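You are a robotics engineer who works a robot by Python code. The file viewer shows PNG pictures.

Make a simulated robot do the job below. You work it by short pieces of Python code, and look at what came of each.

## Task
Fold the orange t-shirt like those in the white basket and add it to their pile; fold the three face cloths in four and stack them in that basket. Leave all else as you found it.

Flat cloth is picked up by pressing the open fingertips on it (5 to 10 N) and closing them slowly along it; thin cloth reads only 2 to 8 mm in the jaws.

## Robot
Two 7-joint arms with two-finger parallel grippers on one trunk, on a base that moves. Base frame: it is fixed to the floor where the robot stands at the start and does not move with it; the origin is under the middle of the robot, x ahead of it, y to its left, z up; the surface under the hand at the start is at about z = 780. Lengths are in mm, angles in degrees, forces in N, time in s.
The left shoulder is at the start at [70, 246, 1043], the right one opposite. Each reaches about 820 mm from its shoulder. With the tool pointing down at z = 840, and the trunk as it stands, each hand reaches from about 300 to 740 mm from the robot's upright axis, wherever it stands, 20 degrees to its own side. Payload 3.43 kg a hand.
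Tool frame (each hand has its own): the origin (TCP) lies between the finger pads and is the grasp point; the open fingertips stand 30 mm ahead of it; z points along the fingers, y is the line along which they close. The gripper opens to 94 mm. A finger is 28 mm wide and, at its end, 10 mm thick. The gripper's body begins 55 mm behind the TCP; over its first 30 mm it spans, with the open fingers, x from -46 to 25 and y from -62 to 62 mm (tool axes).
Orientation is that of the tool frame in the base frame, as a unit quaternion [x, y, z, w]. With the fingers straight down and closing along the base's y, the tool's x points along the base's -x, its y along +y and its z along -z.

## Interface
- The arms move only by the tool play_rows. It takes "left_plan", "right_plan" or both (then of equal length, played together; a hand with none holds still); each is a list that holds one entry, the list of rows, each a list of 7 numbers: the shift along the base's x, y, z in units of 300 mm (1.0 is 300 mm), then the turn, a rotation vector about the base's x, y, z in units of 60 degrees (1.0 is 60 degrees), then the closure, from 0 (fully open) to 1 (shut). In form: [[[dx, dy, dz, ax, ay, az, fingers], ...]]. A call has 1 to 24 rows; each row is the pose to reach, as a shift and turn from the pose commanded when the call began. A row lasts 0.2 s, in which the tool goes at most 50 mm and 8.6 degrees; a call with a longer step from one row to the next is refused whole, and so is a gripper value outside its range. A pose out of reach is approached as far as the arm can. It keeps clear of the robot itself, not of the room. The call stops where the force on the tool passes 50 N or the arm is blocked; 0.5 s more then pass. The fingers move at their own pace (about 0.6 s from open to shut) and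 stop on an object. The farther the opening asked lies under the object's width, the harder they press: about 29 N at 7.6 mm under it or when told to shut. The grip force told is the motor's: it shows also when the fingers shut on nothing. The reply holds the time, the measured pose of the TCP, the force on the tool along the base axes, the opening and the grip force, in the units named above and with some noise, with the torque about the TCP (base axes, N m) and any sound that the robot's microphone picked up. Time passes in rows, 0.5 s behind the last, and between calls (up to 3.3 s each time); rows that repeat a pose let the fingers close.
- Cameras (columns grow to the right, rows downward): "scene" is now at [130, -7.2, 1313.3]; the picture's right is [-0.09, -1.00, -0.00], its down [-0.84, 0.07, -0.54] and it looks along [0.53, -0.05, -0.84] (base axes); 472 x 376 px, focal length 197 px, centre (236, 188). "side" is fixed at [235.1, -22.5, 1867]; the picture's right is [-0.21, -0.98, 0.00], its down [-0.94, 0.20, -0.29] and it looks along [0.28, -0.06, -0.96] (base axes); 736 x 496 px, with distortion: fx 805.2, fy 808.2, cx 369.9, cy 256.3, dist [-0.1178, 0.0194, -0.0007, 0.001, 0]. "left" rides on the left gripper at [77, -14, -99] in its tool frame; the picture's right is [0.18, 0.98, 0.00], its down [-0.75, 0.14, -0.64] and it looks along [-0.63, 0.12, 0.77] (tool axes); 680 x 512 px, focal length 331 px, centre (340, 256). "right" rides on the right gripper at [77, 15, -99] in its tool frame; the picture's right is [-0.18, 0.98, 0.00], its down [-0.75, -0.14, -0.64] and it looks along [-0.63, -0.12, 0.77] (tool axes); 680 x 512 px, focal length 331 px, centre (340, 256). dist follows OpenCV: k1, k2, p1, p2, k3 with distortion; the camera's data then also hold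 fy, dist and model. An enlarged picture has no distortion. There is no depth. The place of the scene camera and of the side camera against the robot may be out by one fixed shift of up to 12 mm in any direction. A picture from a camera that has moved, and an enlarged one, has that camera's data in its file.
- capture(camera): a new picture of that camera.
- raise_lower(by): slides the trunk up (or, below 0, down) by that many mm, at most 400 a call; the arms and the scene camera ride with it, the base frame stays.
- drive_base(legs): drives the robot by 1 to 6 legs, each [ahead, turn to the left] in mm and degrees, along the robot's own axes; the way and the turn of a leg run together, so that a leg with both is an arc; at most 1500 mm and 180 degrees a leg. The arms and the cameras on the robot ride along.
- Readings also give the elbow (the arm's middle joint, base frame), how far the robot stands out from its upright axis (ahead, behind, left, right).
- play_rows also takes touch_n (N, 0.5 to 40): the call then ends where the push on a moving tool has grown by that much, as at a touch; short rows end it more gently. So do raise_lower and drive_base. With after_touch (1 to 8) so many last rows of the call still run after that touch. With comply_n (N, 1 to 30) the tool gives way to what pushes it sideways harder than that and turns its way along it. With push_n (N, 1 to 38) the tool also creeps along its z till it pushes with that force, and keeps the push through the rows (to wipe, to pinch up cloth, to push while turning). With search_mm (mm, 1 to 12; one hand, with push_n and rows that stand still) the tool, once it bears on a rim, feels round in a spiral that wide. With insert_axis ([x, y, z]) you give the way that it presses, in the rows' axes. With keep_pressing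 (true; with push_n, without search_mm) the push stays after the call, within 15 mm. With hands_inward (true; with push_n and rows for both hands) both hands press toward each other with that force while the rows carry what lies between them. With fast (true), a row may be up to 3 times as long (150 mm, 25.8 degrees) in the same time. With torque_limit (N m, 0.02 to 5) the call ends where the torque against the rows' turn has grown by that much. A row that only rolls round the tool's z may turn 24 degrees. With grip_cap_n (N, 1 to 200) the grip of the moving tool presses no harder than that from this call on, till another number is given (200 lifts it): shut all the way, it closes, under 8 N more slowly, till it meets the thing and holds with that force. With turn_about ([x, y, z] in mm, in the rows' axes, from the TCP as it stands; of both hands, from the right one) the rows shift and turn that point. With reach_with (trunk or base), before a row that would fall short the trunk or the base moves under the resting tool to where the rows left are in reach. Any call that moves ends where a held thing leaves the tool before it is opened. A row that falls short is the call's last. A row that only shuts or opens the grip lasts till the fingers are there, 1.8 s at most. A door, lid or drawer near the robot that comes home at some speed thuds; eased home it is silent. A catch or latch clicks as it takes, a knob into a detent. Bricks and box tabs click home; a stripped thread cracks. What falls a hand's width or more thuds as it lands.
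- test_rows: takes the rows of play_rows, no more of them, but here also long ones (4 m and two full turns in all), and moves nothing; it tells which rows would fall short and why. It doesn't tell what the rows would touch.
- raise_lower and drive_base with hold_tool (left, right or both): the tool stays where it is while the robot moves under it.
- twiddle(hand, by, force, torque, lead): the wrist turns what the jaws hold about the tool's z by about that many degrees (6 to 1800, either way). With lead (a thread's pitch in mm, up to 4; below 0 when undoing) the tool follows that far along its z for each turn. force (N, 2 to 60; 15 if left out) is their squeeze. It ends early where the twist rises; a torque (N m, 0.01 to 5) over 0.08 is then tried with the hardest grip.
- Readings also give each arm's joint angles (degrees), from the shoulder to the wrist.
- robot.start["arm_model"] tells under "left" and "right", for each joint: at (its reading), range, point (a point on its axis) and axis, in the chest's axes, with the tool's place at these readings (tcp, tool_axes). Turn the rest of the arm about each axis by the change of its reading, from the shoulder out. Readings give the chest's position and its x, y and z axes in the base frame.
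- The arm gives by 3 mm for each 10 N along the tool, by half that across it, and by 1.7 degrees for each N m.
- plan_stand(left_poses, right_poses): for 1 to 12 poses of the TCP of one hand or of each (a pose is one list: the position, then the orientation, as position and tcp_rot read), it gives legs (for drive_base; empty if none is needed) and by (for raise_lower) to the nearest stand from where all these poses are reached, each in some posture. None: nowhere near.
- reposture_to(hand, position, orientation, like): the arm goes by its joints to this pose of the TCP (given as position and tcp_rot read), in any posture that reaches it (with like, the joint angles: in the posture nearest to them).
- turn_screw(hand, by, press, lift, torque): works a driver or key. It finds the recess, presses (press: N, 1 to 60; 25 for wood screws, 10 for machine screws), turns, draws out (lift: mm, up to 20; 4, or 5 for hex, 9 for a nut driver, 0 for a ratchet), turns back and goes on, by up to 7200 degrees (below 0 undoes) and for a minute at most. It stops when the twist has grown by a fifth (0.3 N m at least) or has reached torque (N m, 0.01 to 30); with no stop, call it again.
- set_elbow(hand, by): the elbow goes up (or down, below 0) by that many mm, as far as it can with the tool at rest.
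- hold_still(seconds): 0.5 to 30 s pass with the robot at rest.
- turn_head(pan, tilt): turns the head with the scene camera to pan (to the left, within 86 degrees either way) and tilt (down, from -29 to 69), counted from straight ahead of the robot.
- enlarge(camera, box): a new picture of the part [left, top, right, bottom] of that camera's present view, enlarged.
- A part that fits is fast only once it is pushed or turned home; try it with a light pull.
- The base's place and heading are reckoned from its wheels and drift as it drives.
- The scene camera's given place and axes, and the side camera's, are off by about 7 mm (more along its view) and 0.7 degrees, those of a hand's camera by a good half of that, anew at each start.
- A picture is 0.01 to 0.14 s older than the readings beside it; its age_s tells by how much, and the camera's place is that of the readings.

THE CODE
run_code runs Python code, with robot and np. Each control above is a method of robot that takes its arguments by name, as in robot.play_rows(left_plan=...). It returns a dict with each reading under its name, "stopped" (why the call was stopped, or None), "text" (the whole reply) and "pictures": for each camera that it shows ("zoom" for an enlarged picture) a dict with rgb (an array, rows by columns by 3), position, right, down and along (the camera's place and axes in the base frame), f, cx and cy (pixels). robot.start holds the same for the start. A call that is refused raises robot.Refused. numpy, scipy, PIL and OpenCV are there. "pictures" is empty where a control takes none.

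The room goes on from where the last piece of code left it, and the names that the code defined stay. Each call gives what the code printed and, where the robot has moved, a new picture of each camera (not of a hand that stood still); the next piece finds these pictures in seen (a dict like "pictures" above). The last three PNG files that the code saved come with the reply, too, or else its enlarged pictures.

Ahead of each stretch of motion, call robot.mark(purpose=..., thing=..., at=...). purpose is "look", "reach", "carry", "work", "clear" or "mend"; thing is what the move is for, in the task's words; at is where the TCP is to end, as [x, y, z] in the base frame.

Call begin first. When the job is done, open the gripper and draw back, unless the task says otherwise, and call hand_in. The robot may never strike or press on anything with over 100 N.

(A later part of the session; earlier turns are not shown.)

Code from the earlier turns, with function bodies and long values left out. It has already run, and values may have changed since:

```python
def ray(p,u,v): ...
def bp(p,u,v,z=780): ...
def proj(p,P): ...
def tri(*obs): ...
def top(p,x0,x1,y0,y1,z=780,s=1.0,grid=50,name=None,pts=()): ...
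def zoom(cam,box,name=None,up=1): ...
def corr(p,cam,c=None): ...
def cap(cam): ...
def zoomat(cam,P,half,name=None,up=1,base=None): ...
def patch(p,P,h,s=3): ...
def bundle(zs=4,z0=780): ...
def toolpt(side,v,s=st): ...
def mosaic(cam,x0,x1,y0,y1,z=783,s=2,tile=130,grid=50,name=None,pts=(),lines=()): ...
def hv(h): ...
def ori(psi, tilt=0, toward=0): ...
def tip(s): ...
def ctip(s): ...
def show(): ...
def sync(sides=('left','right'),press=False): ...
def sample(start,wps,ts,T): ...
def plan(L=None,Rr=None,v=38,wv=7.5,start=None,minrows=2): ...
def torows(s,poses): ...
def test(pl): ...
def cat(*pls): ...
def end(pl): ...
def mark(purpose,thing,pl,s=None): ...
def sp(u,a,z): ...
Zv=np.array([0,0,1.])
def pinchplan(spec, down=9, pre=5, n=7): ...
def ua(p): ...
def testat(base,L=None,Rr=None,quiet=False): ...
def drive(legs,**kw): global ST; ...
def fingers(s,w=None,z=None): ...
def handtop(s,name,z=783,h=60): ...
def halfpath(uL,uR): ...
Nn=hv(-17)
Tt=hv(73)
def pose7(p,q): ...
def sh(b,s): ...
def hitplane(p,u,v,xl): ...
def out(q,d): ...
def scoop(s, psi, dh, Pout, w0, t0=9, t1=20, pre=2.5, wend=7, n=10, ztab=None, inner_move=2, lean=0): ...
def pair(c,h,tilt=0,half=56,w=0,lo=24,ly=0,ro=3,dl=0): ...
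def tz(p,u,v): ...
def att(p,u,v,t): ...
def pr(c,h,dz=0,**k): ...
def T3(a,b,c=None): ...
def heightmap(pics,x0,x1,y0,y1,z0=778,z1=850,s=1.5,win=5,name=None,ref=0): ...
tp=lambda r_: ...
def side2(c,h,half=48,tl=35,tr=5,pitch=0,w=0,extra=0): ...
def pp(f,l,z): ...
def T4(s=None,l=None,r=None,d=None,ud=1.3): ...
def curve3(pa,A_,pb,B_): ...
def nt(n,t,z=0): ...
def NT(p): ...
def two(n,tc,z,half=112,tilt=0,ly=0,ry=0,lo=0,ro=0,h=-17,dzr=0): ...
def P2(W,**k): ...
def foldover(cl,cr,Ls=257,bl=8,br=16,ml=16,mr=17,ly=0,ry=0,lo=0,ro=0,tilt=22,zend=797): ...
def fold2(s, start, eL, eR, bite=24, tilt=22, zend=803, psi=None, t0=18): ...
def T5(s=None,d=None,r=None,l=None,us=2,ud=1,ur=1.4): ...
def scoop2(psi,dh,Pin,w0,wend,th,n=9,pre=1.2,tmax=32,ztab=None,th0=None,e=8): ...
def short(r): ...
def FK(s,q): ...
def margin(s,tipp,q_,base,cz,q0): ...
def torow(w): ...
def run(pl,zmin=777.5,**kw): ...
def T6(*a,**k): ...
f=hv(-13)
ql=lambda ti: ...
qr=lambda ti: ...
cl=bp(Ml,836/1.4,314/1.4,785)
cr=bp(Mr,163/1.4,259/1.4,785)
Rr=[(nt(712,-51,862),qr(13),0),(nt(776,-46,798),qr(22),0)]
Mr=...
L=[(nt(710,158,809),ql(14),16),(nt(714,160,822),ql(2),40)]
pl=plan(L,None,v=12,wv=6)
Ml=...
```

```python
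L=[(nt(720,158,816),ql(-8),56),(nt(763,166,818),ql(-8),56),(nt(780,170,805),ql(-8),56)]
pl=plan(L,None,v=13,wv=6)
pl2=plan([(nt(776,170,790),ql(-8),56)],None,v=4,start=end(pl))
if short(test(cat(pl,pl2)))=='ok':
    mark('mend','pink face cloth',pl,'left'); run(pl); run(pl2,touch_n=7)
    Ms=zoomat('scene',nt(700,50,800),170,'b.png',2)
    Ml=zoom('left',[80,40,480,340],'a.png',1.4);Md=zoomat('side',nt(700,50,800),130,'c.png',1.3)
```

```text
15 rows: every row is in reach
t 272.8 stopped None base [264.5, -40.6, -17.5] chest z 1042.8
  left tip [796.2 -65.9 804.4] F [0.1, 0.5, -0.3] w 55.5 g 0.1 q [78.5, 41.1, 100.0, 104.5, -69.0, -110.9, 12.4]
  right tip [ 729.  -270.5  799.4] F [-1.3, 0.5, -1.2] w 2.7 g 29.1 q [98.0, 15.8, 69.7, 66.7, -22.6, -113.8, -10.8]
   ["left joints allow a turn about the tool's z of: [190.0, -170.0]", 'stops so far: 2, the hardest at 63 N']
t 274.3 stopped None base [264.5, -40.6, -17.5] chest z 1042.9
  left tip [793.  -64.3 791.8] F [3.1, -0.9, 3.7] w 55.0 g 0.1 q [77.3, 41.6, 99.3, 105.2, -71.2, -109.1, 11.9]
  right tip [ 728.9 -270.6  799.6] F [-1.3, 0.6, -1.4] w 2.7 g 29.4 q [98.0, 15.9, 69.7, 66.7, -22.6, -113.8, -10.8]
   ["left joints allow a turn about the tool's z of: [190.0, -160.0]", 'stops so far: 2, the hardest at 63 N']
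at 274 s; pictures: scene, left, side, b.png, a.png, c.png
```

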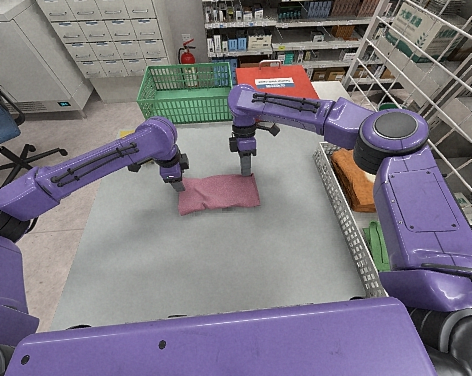

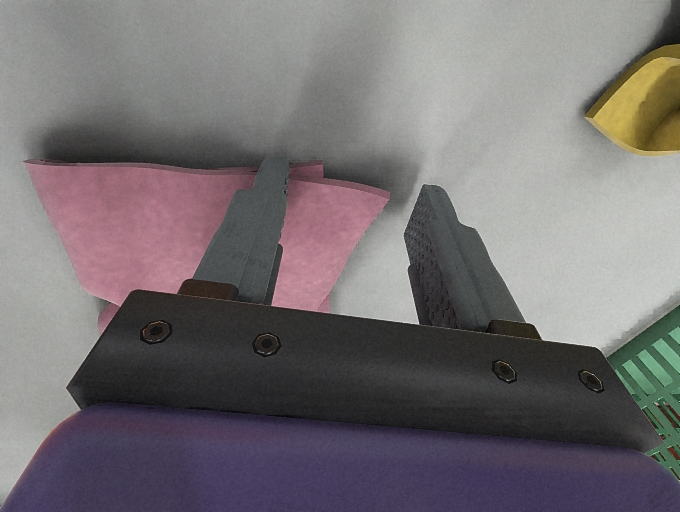

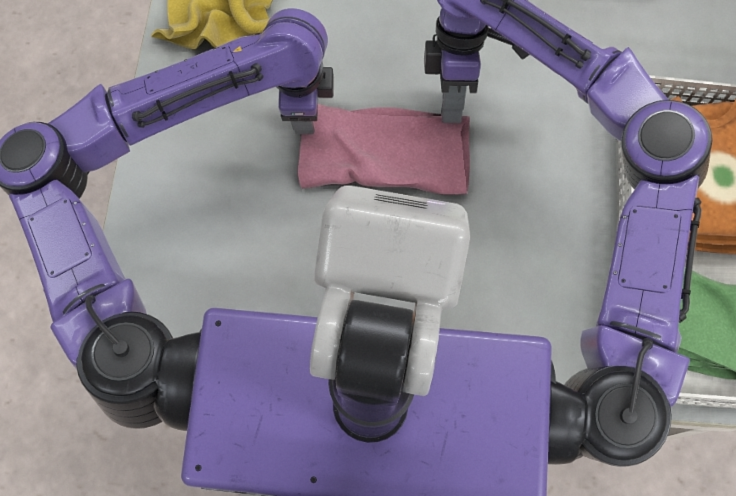

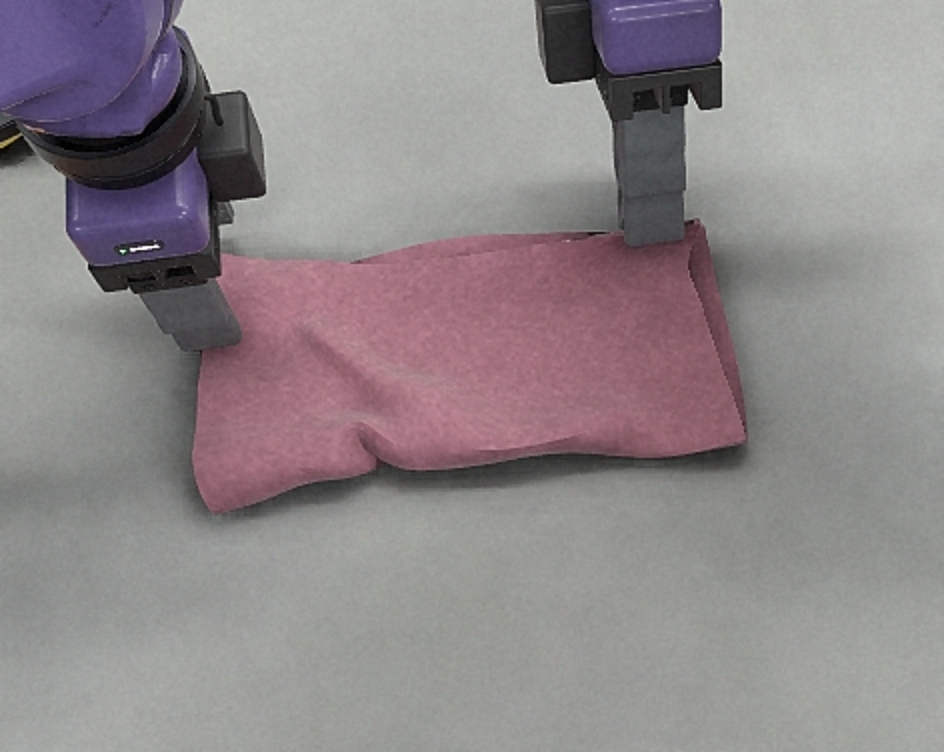

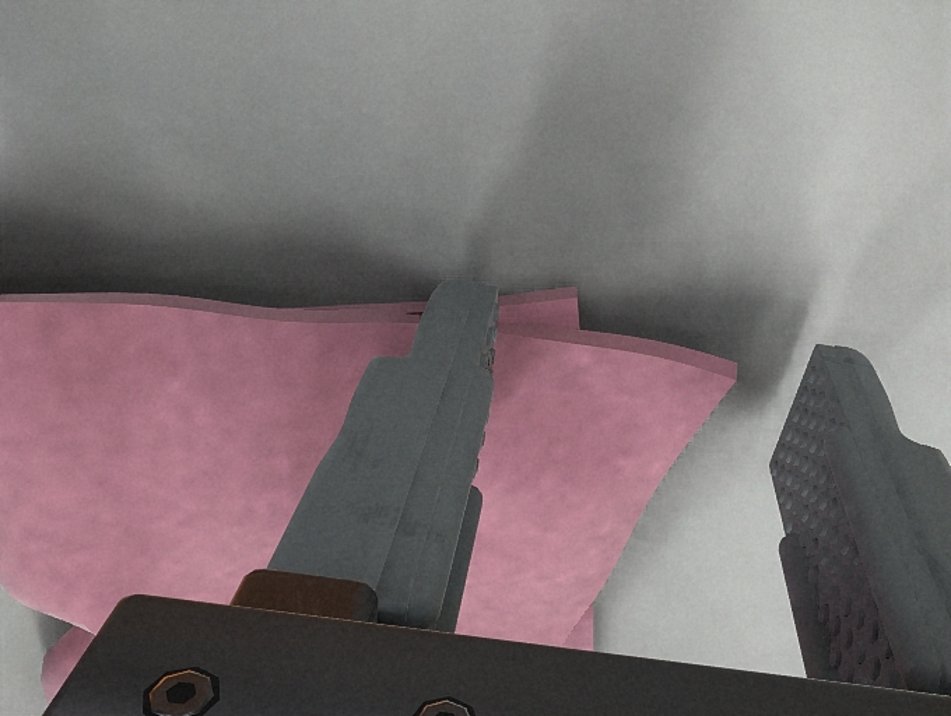

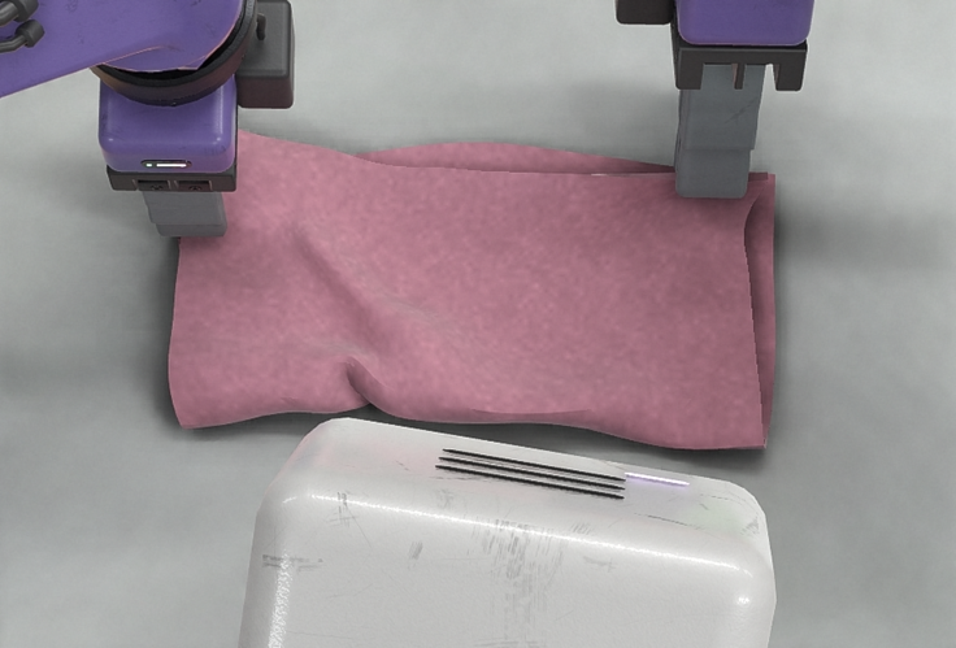

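```python
g=ctip('left')
pl=plan([(g-19*Nn+4*Tt+0.3*Zv,None,56)],None,v=7)
run(pl)
Ms=zoomat('scene',nt(700,50,800),170,'b.png',2)
Ml=zoom('left',[0,40,480,340],'a.png',1.4);Md=zoomat('side',nt(700,50,800),130,'c.png',1.3)
```

```text
t 275.8 stopped None base [264.5, -40.6, -17.5] chest z 1042.8
  left tip [776.2 -56.1 791.4] F [3.6, -1.5, 4.5] w 54.9 g 0.0 q [77.7, 44.2, 98.3, 109.9, -71.1, -108.6, 14.1]
  right tip [ 728.9 -270.7  799.5] F [-1.4, 0.5, -1.2] w 2.7 g 29.2 q [98.0, 15.8, 69.7, 66.7, -22.6, -113.8, -10.8]
   ["left joints allow a turn about the tool's z of: [190.0, -160.0]", 'stops so far: 2, the hardest at 63 N']
at 276 s; pictures: scene, left, side, b.png, a.png, c.png
```

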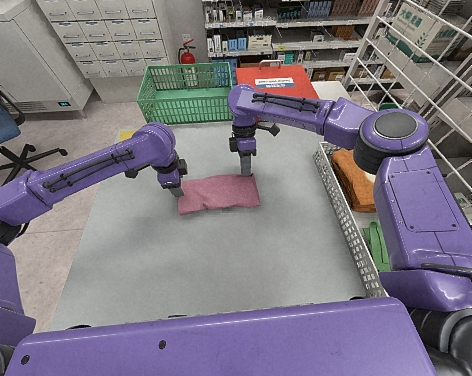

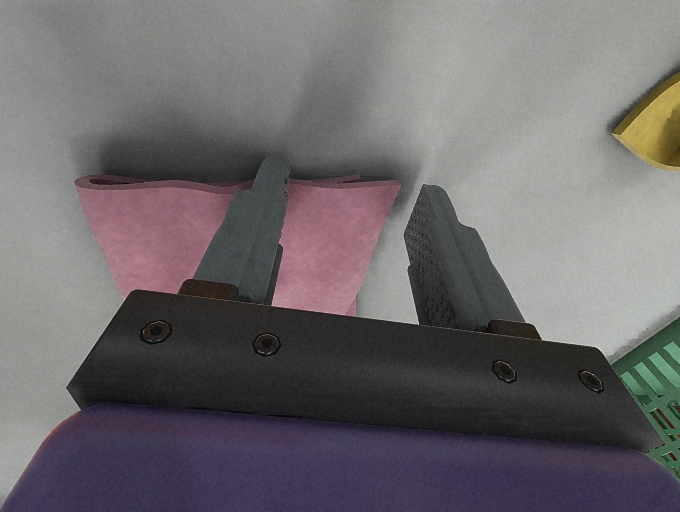

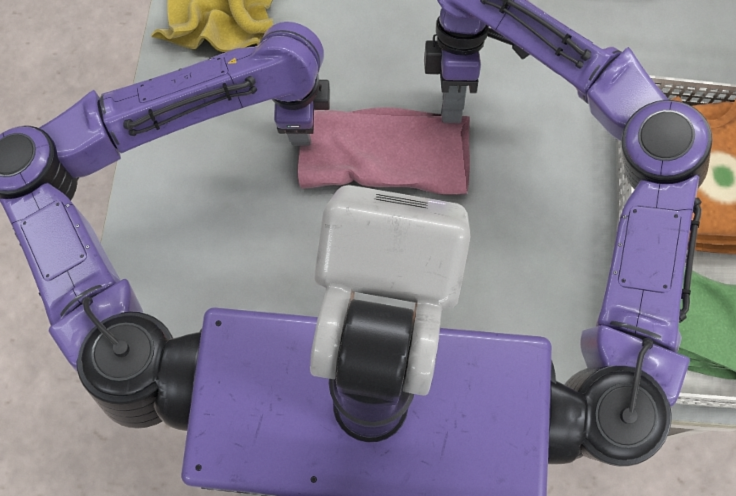

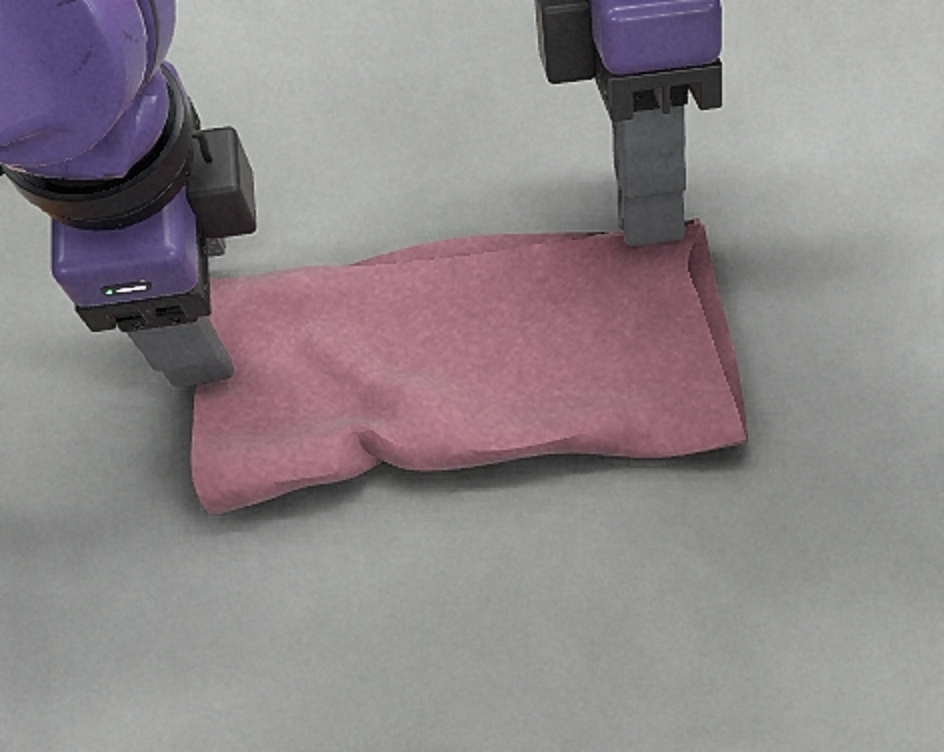

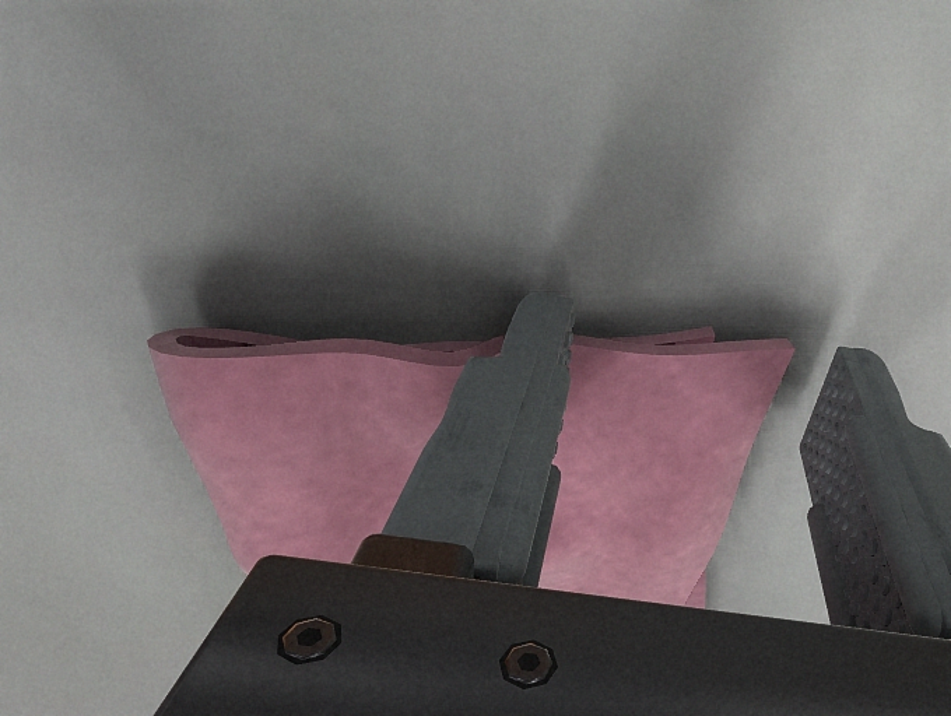

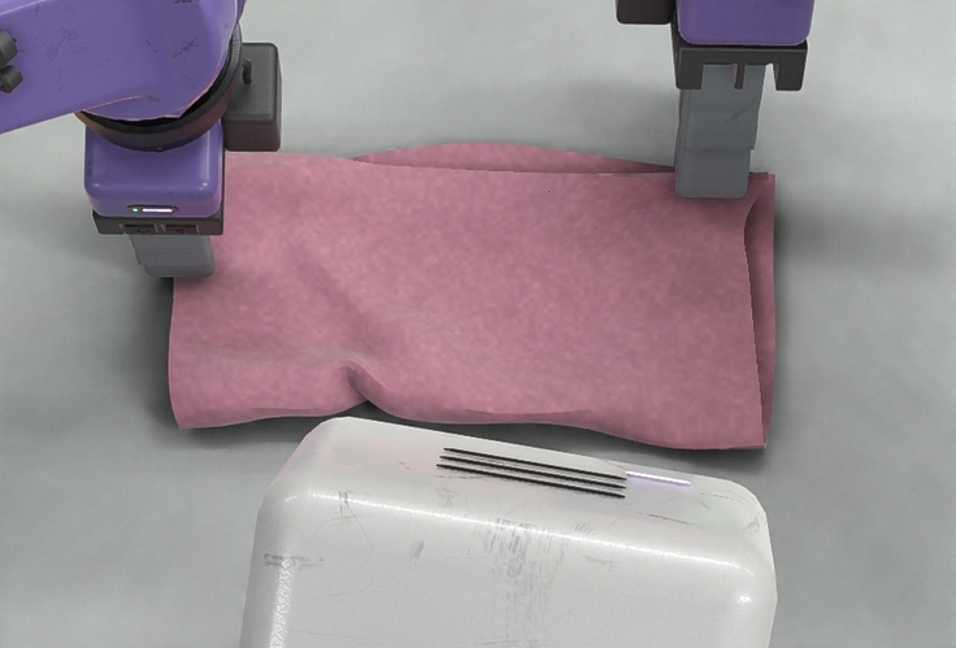

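```python
base=(264.5,-40.6,-17.5)
for t_,ti in [(15,30),(15,24),(15,18),(35,11)]:
    print('R scoop',t_,ti,margin('right',nt(720,t_,790),ori(-14,ti,-104),base,1042,np.array([129.9,-7.0,35.5,94.1,-25.9,-83.5,90.2]))[:3])
for t_,ti,tw in [(-50,25,76),(150,22,-104)]:
    print('L',t_,ti,margin('left',nt(720,t_,800),ori(-14,ti,tw),base,1042,np.array([77.7,30,98.3,90,-60,-108.6,90]))[:3])
print(short(test(plan(None,[(nt(740,-150,880),ori(20,0,-70),50),(nt(720,35,800),ori(-14,11,-104),50),(nt(720,15,790),ori(-14,28,-104),50)],v=48,wv=8.4))))
print(short(test(plan([(nt(720,160,850),ori(-60,0,-104),40),(nt(720,150,800),ori(-14,20,-104),40)],None,v=48,wv=8.4))))
```

```text
R scoop 15 30 (25, 2, array([  92.,    2.,   78.,   82.,  -42., -138.,  128.]))
R scoop 15 24 (25, 2, array([ 106.,    2.,   65.,   86.,  -42., -111.,  111.]))
R scoop 15 18 (25, 2, array([115.,   2.,  57.,  90., -40., -93., 100.]))
R scoop 35 11 (25, 2, array([117.,   2.,  55.,  91., -39., -83.,  94.]))
L -50 25 (6, 2, array([  87.,  -17.,   86.,   56.,  -41., -143.,  132.]))
L 150 22 (28, 4, array([ 83.,  56.,  92., 116., -62., -81.,  84.]))
17 rows: right hand would fall short: row 15, 16, 17 (row 15: the arm would meet the other arm; short by 5.0 mm and 6.0 degrees; the last pose is in reach with the trunk moved by -100.0 mm; with reach_with the robot looks for a place from which the rows are in reach)
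right hand would fall short: row 15, 16, 17 (row 15: the arm would meet the other arm; short by 5.0 mm and 6.0 degrees; the last pose is in reach with the trunk moved by 
14 rows: every row is in reach
ok
at 276 s; pictures: scene, side
```

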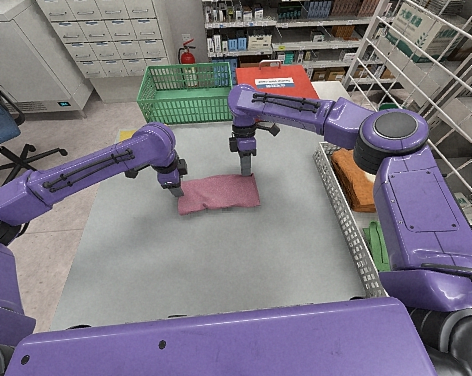

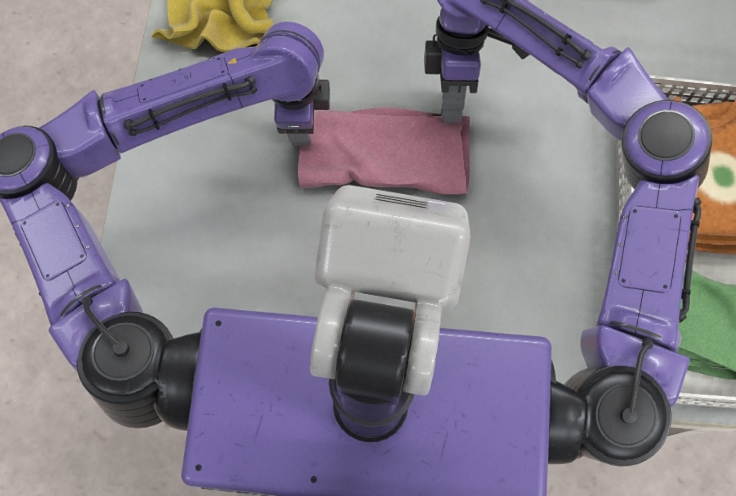

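```python
gl=ctip('left');gr=ctip('right')
pa=plan([(gl+14*Zv,None,56),(gl+36*Zv-8*Nn,ori(-84,7,-40),52)],[(gr+3*f,qr(21),3),(gr+14*f+3*Zv,qr(11),26),(gr+26*f+10*Zv,qr(5),30)],v=10,wv=5)
pb=plan([(nt(725,168,842),ori(-45,8,-80),48),(nt(706,165,828),ori(-11,10,-101),44)],[(gr+28*f+60*Zv-30*Tt,ori(62,0,0),40),(nt(735,-325,925),ori(-12,10,-102),56)],v=36,wv=7.5,start=end(pa))
pl=cat(pa,pb)
if short(test(pl))=='ok':
    mark('reach','pink face cloth',pl,'left'); run(pl)
    Ms=zoomat('scene',nt(700,50,800),170,'b.png',2)
    Ml=zoom('left',[150,0,560,310],'a.png',1.4);handtop('left','c.png',786,85)
```

```text
Traceback (most recent call last):
  File "code125", line 2, in <module>
    pa=plan([(gl+14*Zv,None,56),(gl+36*Zv-8*Nn,ori(-84,7,-40),52)],[(gr+3*f,qr(21),3),(gr+14*f+3*Zv,qr(11),26),(gr+26*f+10*Zv,qr(5),30)],v=10,wv=5)
  File "code9", line 40, in plan
    T=cost(T,T);ts=np.linspace(0,T[-1],400);c=cost(ts,T)
  File "code9", line 37, in cost
    p,q,ww=sample(start[s],w,ts,T)
           ~~~~~~^^^^^^^^^^^^^^^^^
  File "code9", line 28, in sample
    pp=PchipInterpolator(T,np.array(P))(ts);qq=Slerp(T,R.concatenate(Q))(ts);ww=np.interp(ts,T,Wd)
       ~~~~~~~~~~~~~~~~~^^^^^^^^^^^^^^^
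ValueError: The length of `y` along `axis`=0 doesn't match the length of `x`
at 276 s; pictures: none, as the robot has not moved
```

```python
pa=plan([(gl+6*Zv,None,56),(gl+20*Zv-3*Nn,ori(-96,8,-22),54),(gl+36*Zv-8*Nn,ori(-84,7,-40),52)],[(gr+3*f,qr(21),3),(gr+14*f+3*Zv,qr(11),26),(gr+26*f+10*Zv,qr(5),30)],v=10,wv=6)
pb=plan([(nt(725,168,842),ori(-45,8,-80),48),(nt(706,165,828),ori(-11,10,-101),44)],[(gr+28*f+60*Zv-30*Tt,ori(62,0,0),40),(nt(735,-325,925),ori(-12,10,-102),56)],v=40,wv=8,start=end(pa))
pl=cat(pa,pb)
if short(test(pl))=='ok':
    mark('reach','pink face cloth',pl,'left'); run(pl)
    Ms=zoomat('scene',nt(700,50,800),170,'b.png',2)
    Ml=zoom('left',[150,0,560,310],'a.png',1.4);handtop('left','c.png',786,85)
```

```text
24 rows: every row is in reach
t 281.6 stopped None base [264.5, -40.6, -17.5] chest z 1043.0
  left tip [724.1 -48.8 827.8] F [0.4, -0.3, -0.3] w 43.5 g 0.0 q [88.2, 52.6, 92.2, 117.8, -57.7, -98.0, 101.2]
  right tip [ 607.7 -525.6  926.8] F [0.2, 0.8, 0.6] w 55.7 g 0.0 q [142.7, 62.7, 44.4, 107.6, -41.0, -111.3, 65.7]
   ["left joints allow a turn about the tool's z of: [310.0, -170.0]", "right joints allow a turn about the tool's z of: [180.0, -250.0]", 'stops so far: 2, the hardest at 63 N']
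at 282 s; pictures: scene, right, left, side, b.png, a.png, c.png
```

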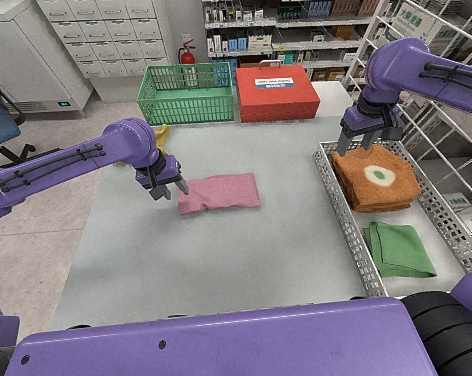

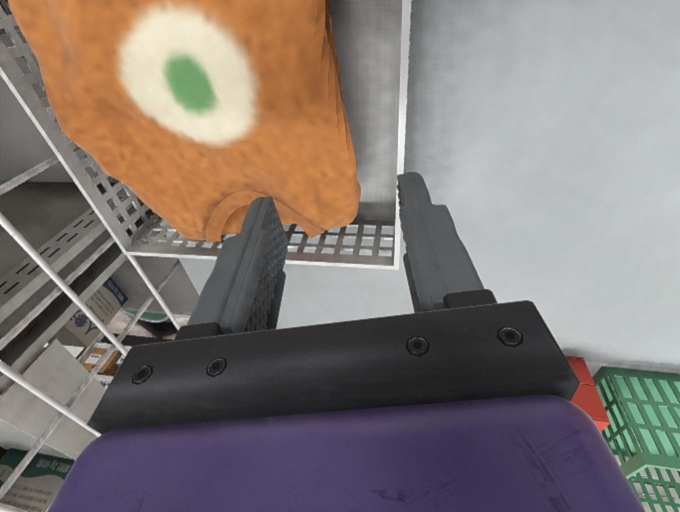

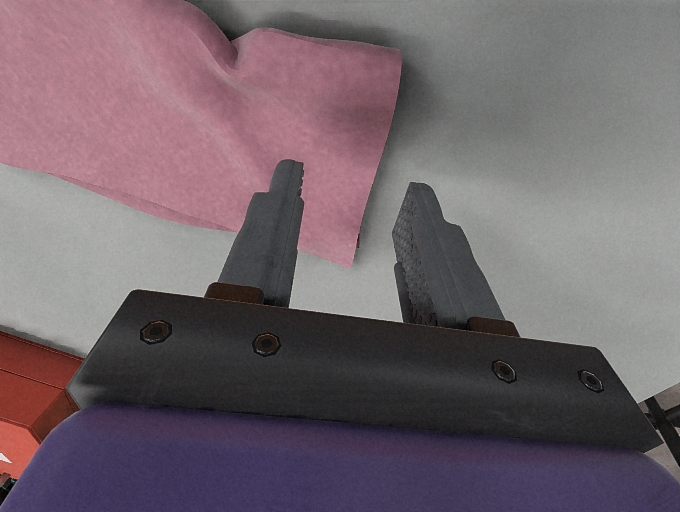

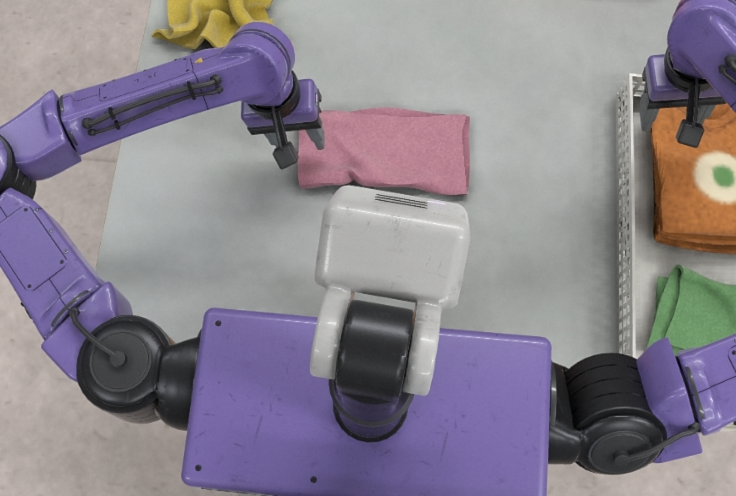

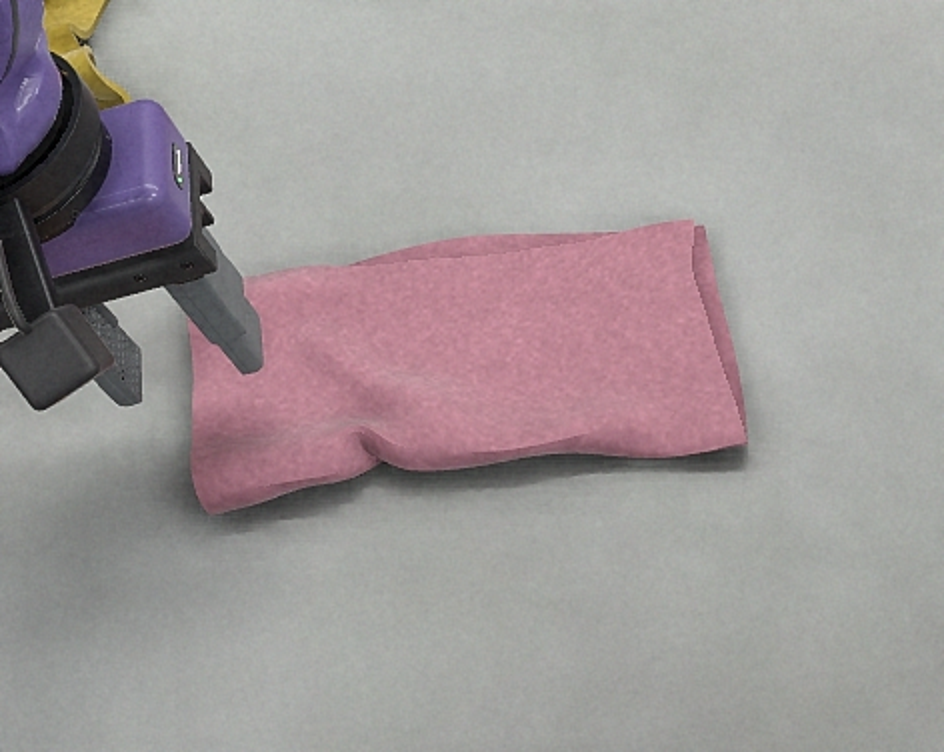

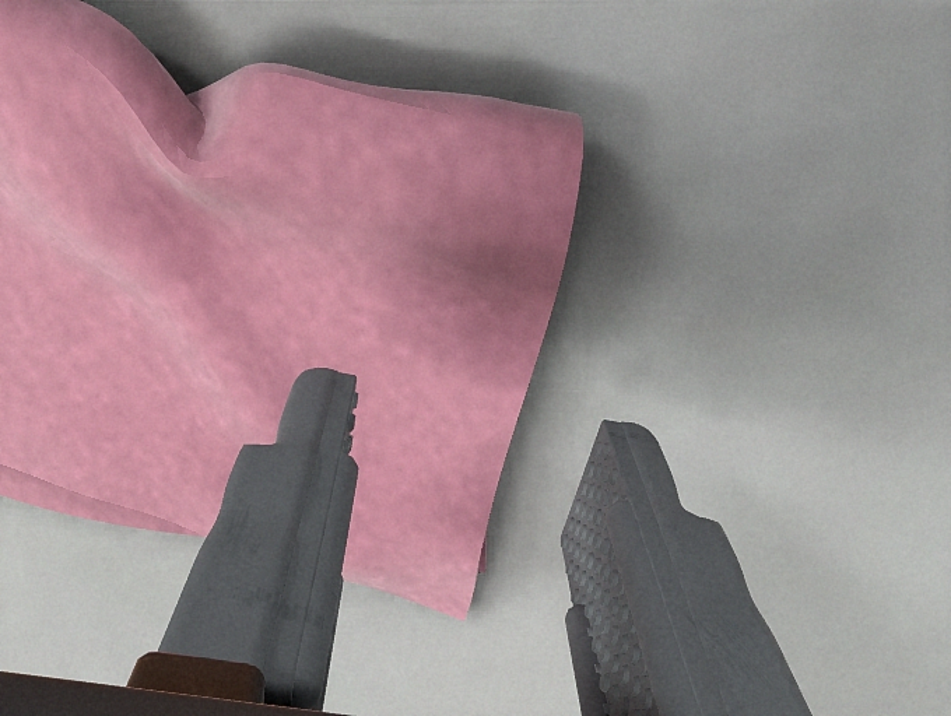

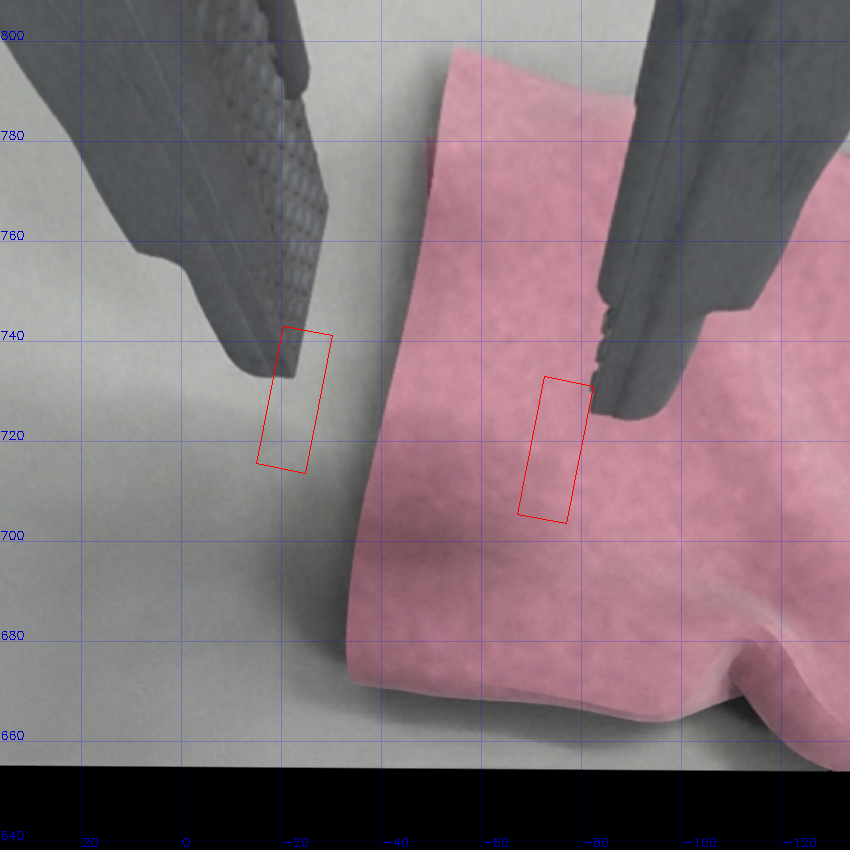

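```python
dL=hv(79.5)
Pin=np.array([720,-39.5,0.])-39*dL
sc=scoop2(-10.5,79.5,Pin,46,12,6.5,n=8,pre=1.4,tmax=14)
pl=cat(plan([(sc[0][0]+12*Zv,sc[0][1],46),sc[0]],None,v=12),{'left':[torow(w) for w in sc[1:]]+[torow((sc[-1][0]+1*Zv,sc[-1][1],0.))]*2})
print([round(tp(r_)[2],1) for r_ in pl['left']])
if short(test(pl))=='ok':
    mark('reach','pink face cloth',pl,'left'); run(pl)
    Ms=zoomat('scene',nt(700,100,800),120,'b.png',2)
    Ml=zoom('left',[150,0,560,310],'a.png',1.4)
```

```text
[np.float64(824.5), np.float64(817.2), np.float64(806.6), np.float64(795.6), np.float64(787.6), np.float64(783.6), np.float64(783.7), np.float64(783.7), np.float64(783.8), np.float64(783.9), np.float64(783.9), np.float64(784.1), np.float64(783.8), np.float64(783.3), np.float64(784.3), np.float64(784.3)]
16 rows: every row is in reach
t 285.0 stopped None base [264.5, -40.6, -17.5] chest z 1043.1
  left tip [715.  -69.9 785.8] F [0.6, 5.6, 5.6] w 12.2 g 27.8 q [82.1, 50.9, 91.1, 117.5, -66.7, -89.1, 99.4]
  right tip [ 607.6 -525.   927.1] F [0.3, 1.0, 0.0] w 55.7 g 0.1 q [142.6, 62.6, 44.4, 107.6, -41.0, -111.3, 65.6]
   ["left joints allow a turn about the tool's z of: [280.0, -80.0]", 'stops so far: 2, the hardest at 63 N']
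at 285 s; pictures: scene, left, side, b.png, a.png
```

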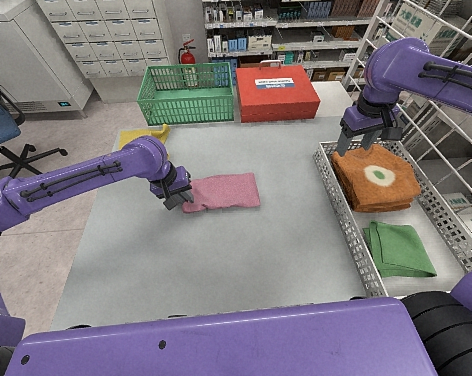

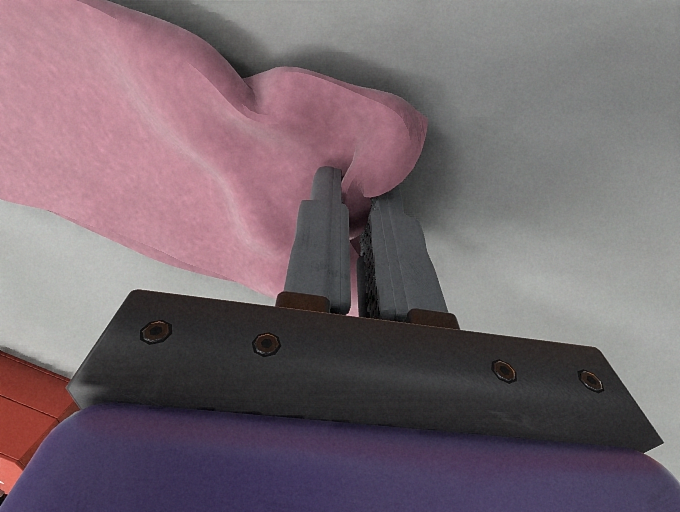

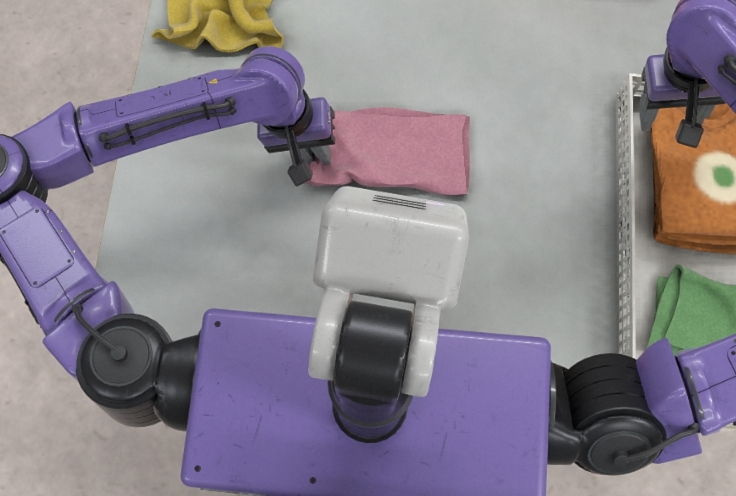

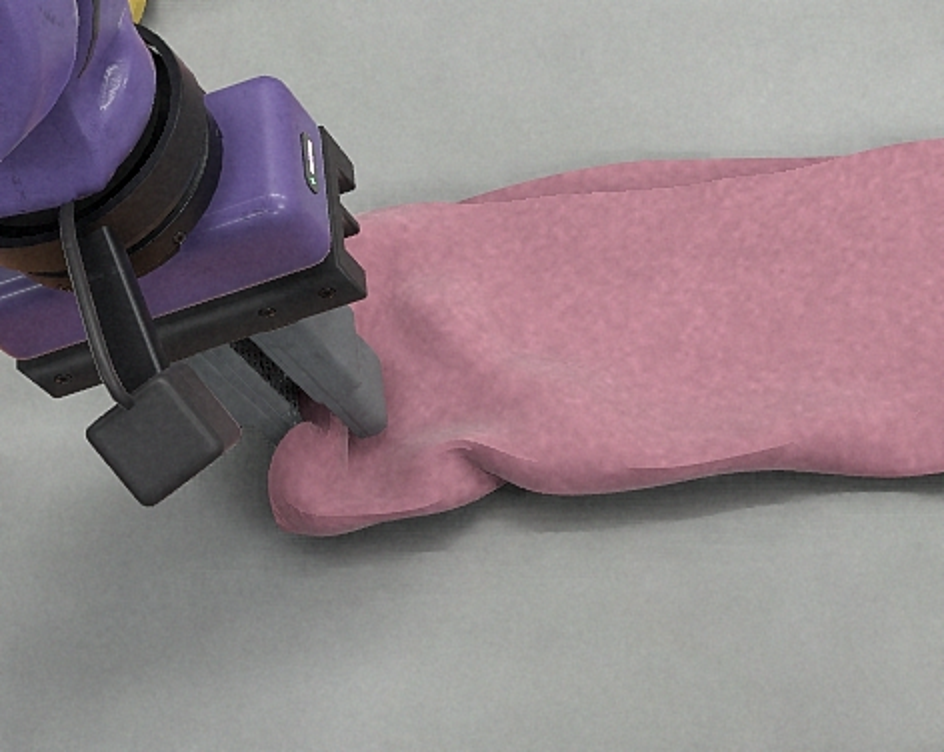

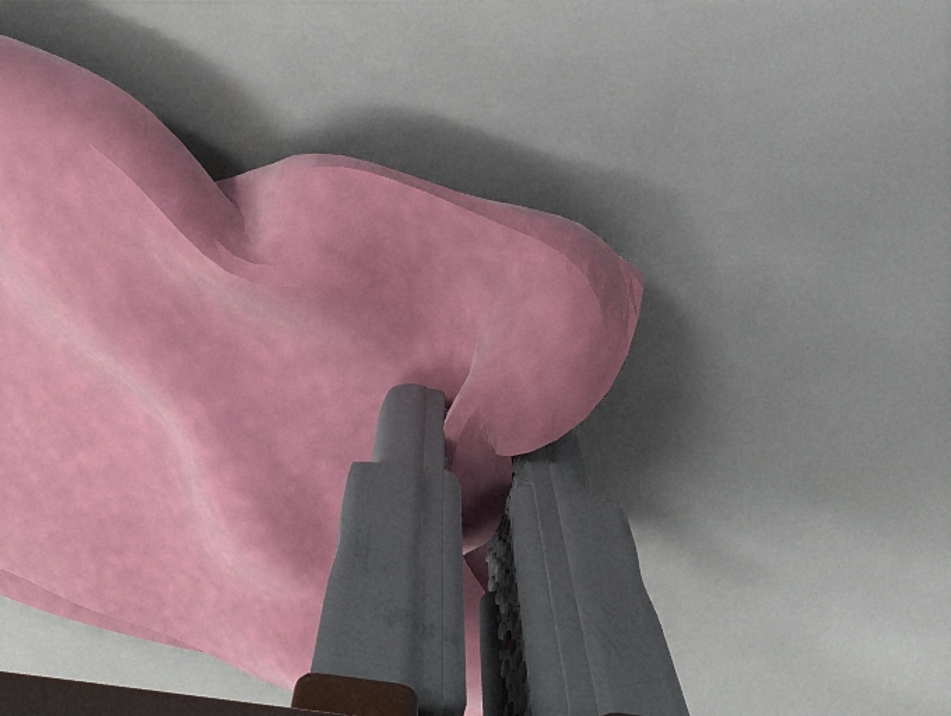

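```python
for nm,uv,z in [('R fold',(746,442),792),('R far top',(694,221),790),('R far low',(705,226),785),('R mid low',(733,365),785)]:
    print(nm,NT(bp(zoomat('scene',nt(700,50,800),170),uv[0]/2,uv[1]/2,z)))
g=ctip('left');print(NT(g))
qq=lambda psi,ti: ori(psi,ti,psi+90)
L=[(nt(707,112,822),qq(-11,-4),0),(nt(708,75,850),qq(-12,8),0),(nt(708,42,860),qq(-12,16),0)]
pl=plan(L,None,v=18,wv=5)
if short(test(pl))=='ok':
    mark('work','pink face cloth',pl,'left'); run(pl)
    Ms=zoomat('scene',nt(700,20,810),130,'b.png',2)
    Ml=zoom('left',[100,0,600,376],'a.png',1.4);Md=zoomat('side',nt(700,20,800),130,'c.png',1.3)
```

```text
R fold [659.1 -70.  792. ]
R far top [784.8 -64.8 790. ]
R far low [784.8 -70.7 785. ]
R mid low [703.3 -71.8 785. ]
[703.8 139.8 784.3]
10 rows: every row is in reach
t 287.5 stopped None base [264.5, -40.6, -17.5] chest z 1043.4
  left tip [ 690.3 -166.7  859.7] F [0.6, 0.6, -0.7] w 11.8 g 27.0 q [105.2, 9.4, 78.5, 90.0, -36.1, -120.0, 124.2]
  right tip [ 608.  -525.8  926.6] F [0.6, 0.2, 0.3] w 55.7 g 0.0 q [142.6, 62.6, 44.3, 107.6, -41.1, -111.2, 65.6]
   ["left joints allow a turn about the tool's z of: [330.0, -90.0]", 'stops so far: 2, the hardest at 63 N']
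at 288 s; pictures: scene, left, side, b.png, a.png, c.png
```

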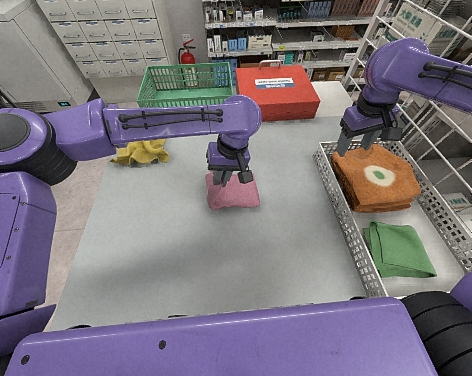

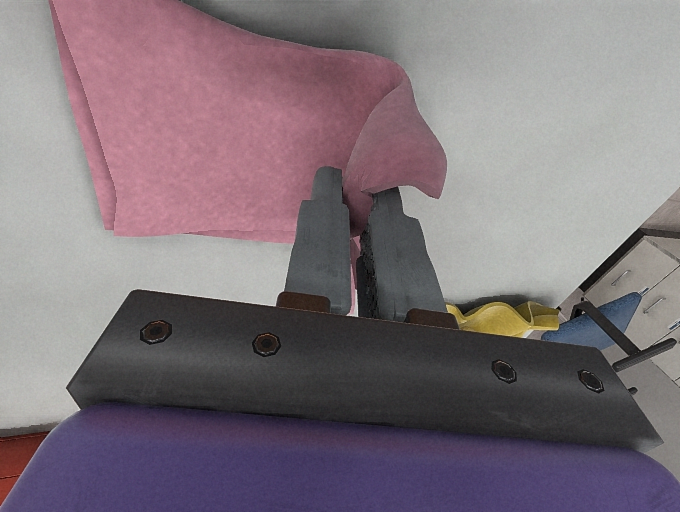

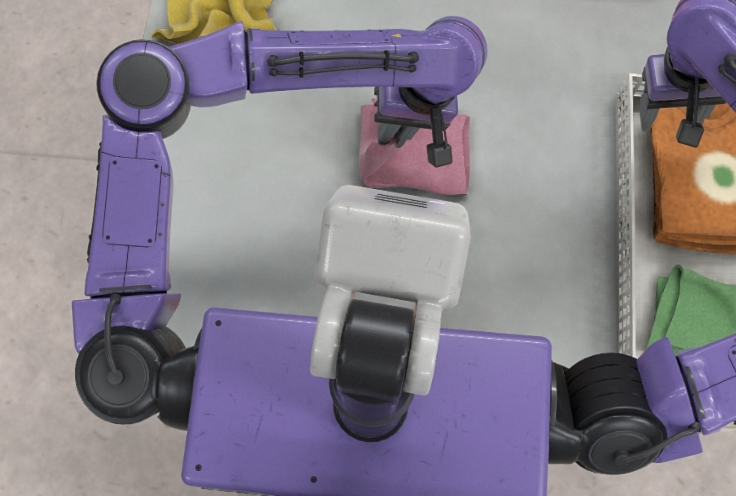

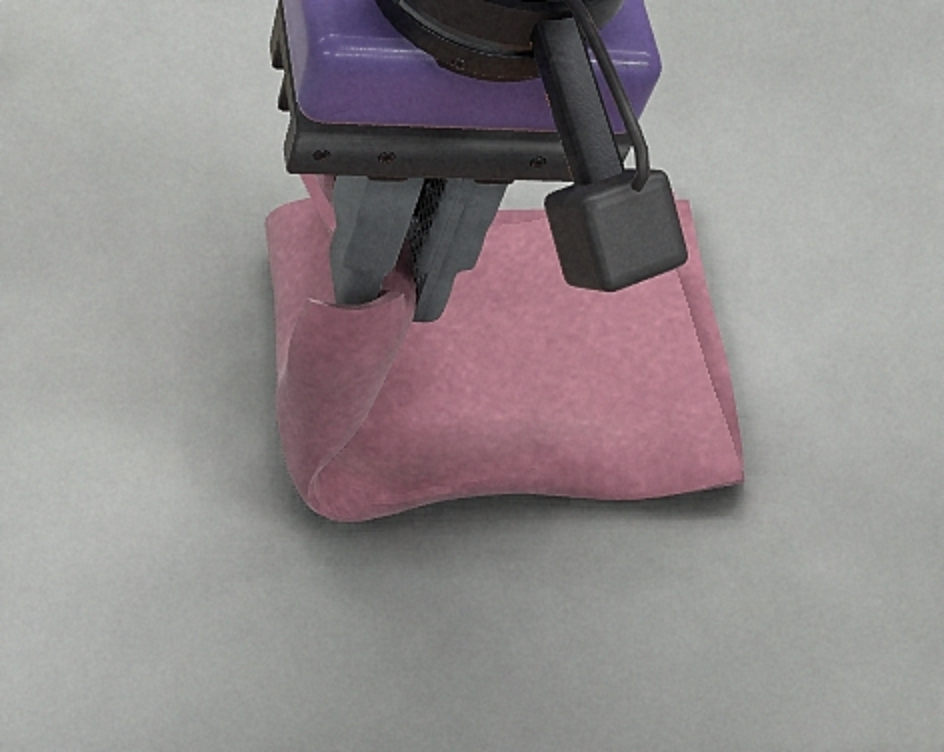

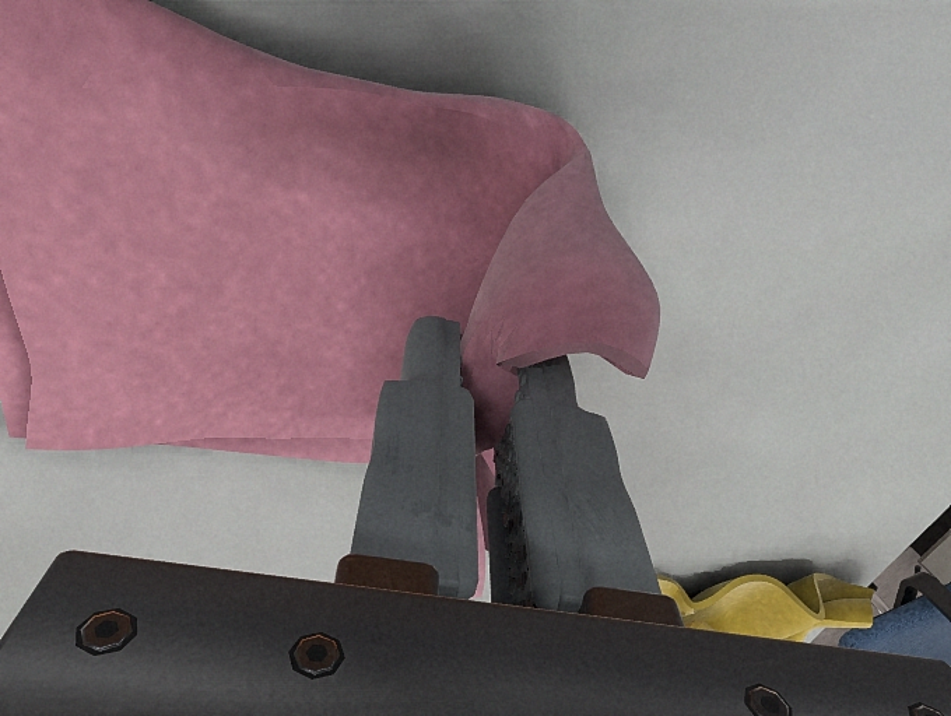

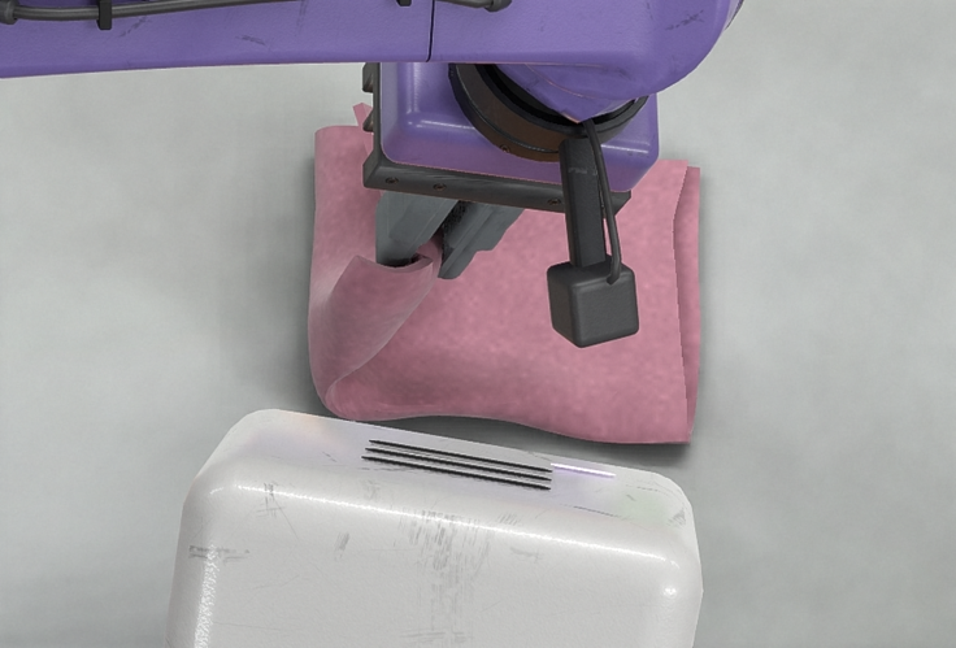

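```python
L=[(nt(708,8,840),qq(-14,20),0),(nt(708,-27,809),qq(-16,22),0)]
pl=plan(L,None,v=16,wv=5)
if short(test(pl))=='ok':
    mark('work','pink face cloth',pl,'left'); run(pl)
    Ms=zoomat('scene',nt(710,0,800),130,'b.png',2)
    Ml=zoom('left',[100,0,600,376],'a.png',1.4);Md=zoomat('side',nt(710,0,800),130,'c.png',1.3)
```

```text
8 rows: every row is in reach
t 289.6 stopped None base [264.5, -40.6, -17.5] chest z 1043.7
  left tip [ 669.8 -232.9  808.6] F [0.6, -0.7, 0.3] w 12.0 g 26.7 q [98.9, -9.9, 74.6, 70.6, -37.6, -122.8, 121.7]
  right tip [ 607.9 -525.9  926.6] F [0.3, 0.6, 0.6] w 55.7 g 0.1 q [142.6, 62.6, 44.3, 107.6, -41.1, -111.2, 65.6]
   ["left joints allow a turn about the tool's z of: [320.0, -70.0]", 'stops so far: 2, the hardest at 63 N']
at 290 s; pictures: scene, left, side, b.png, a.png, c.png
```

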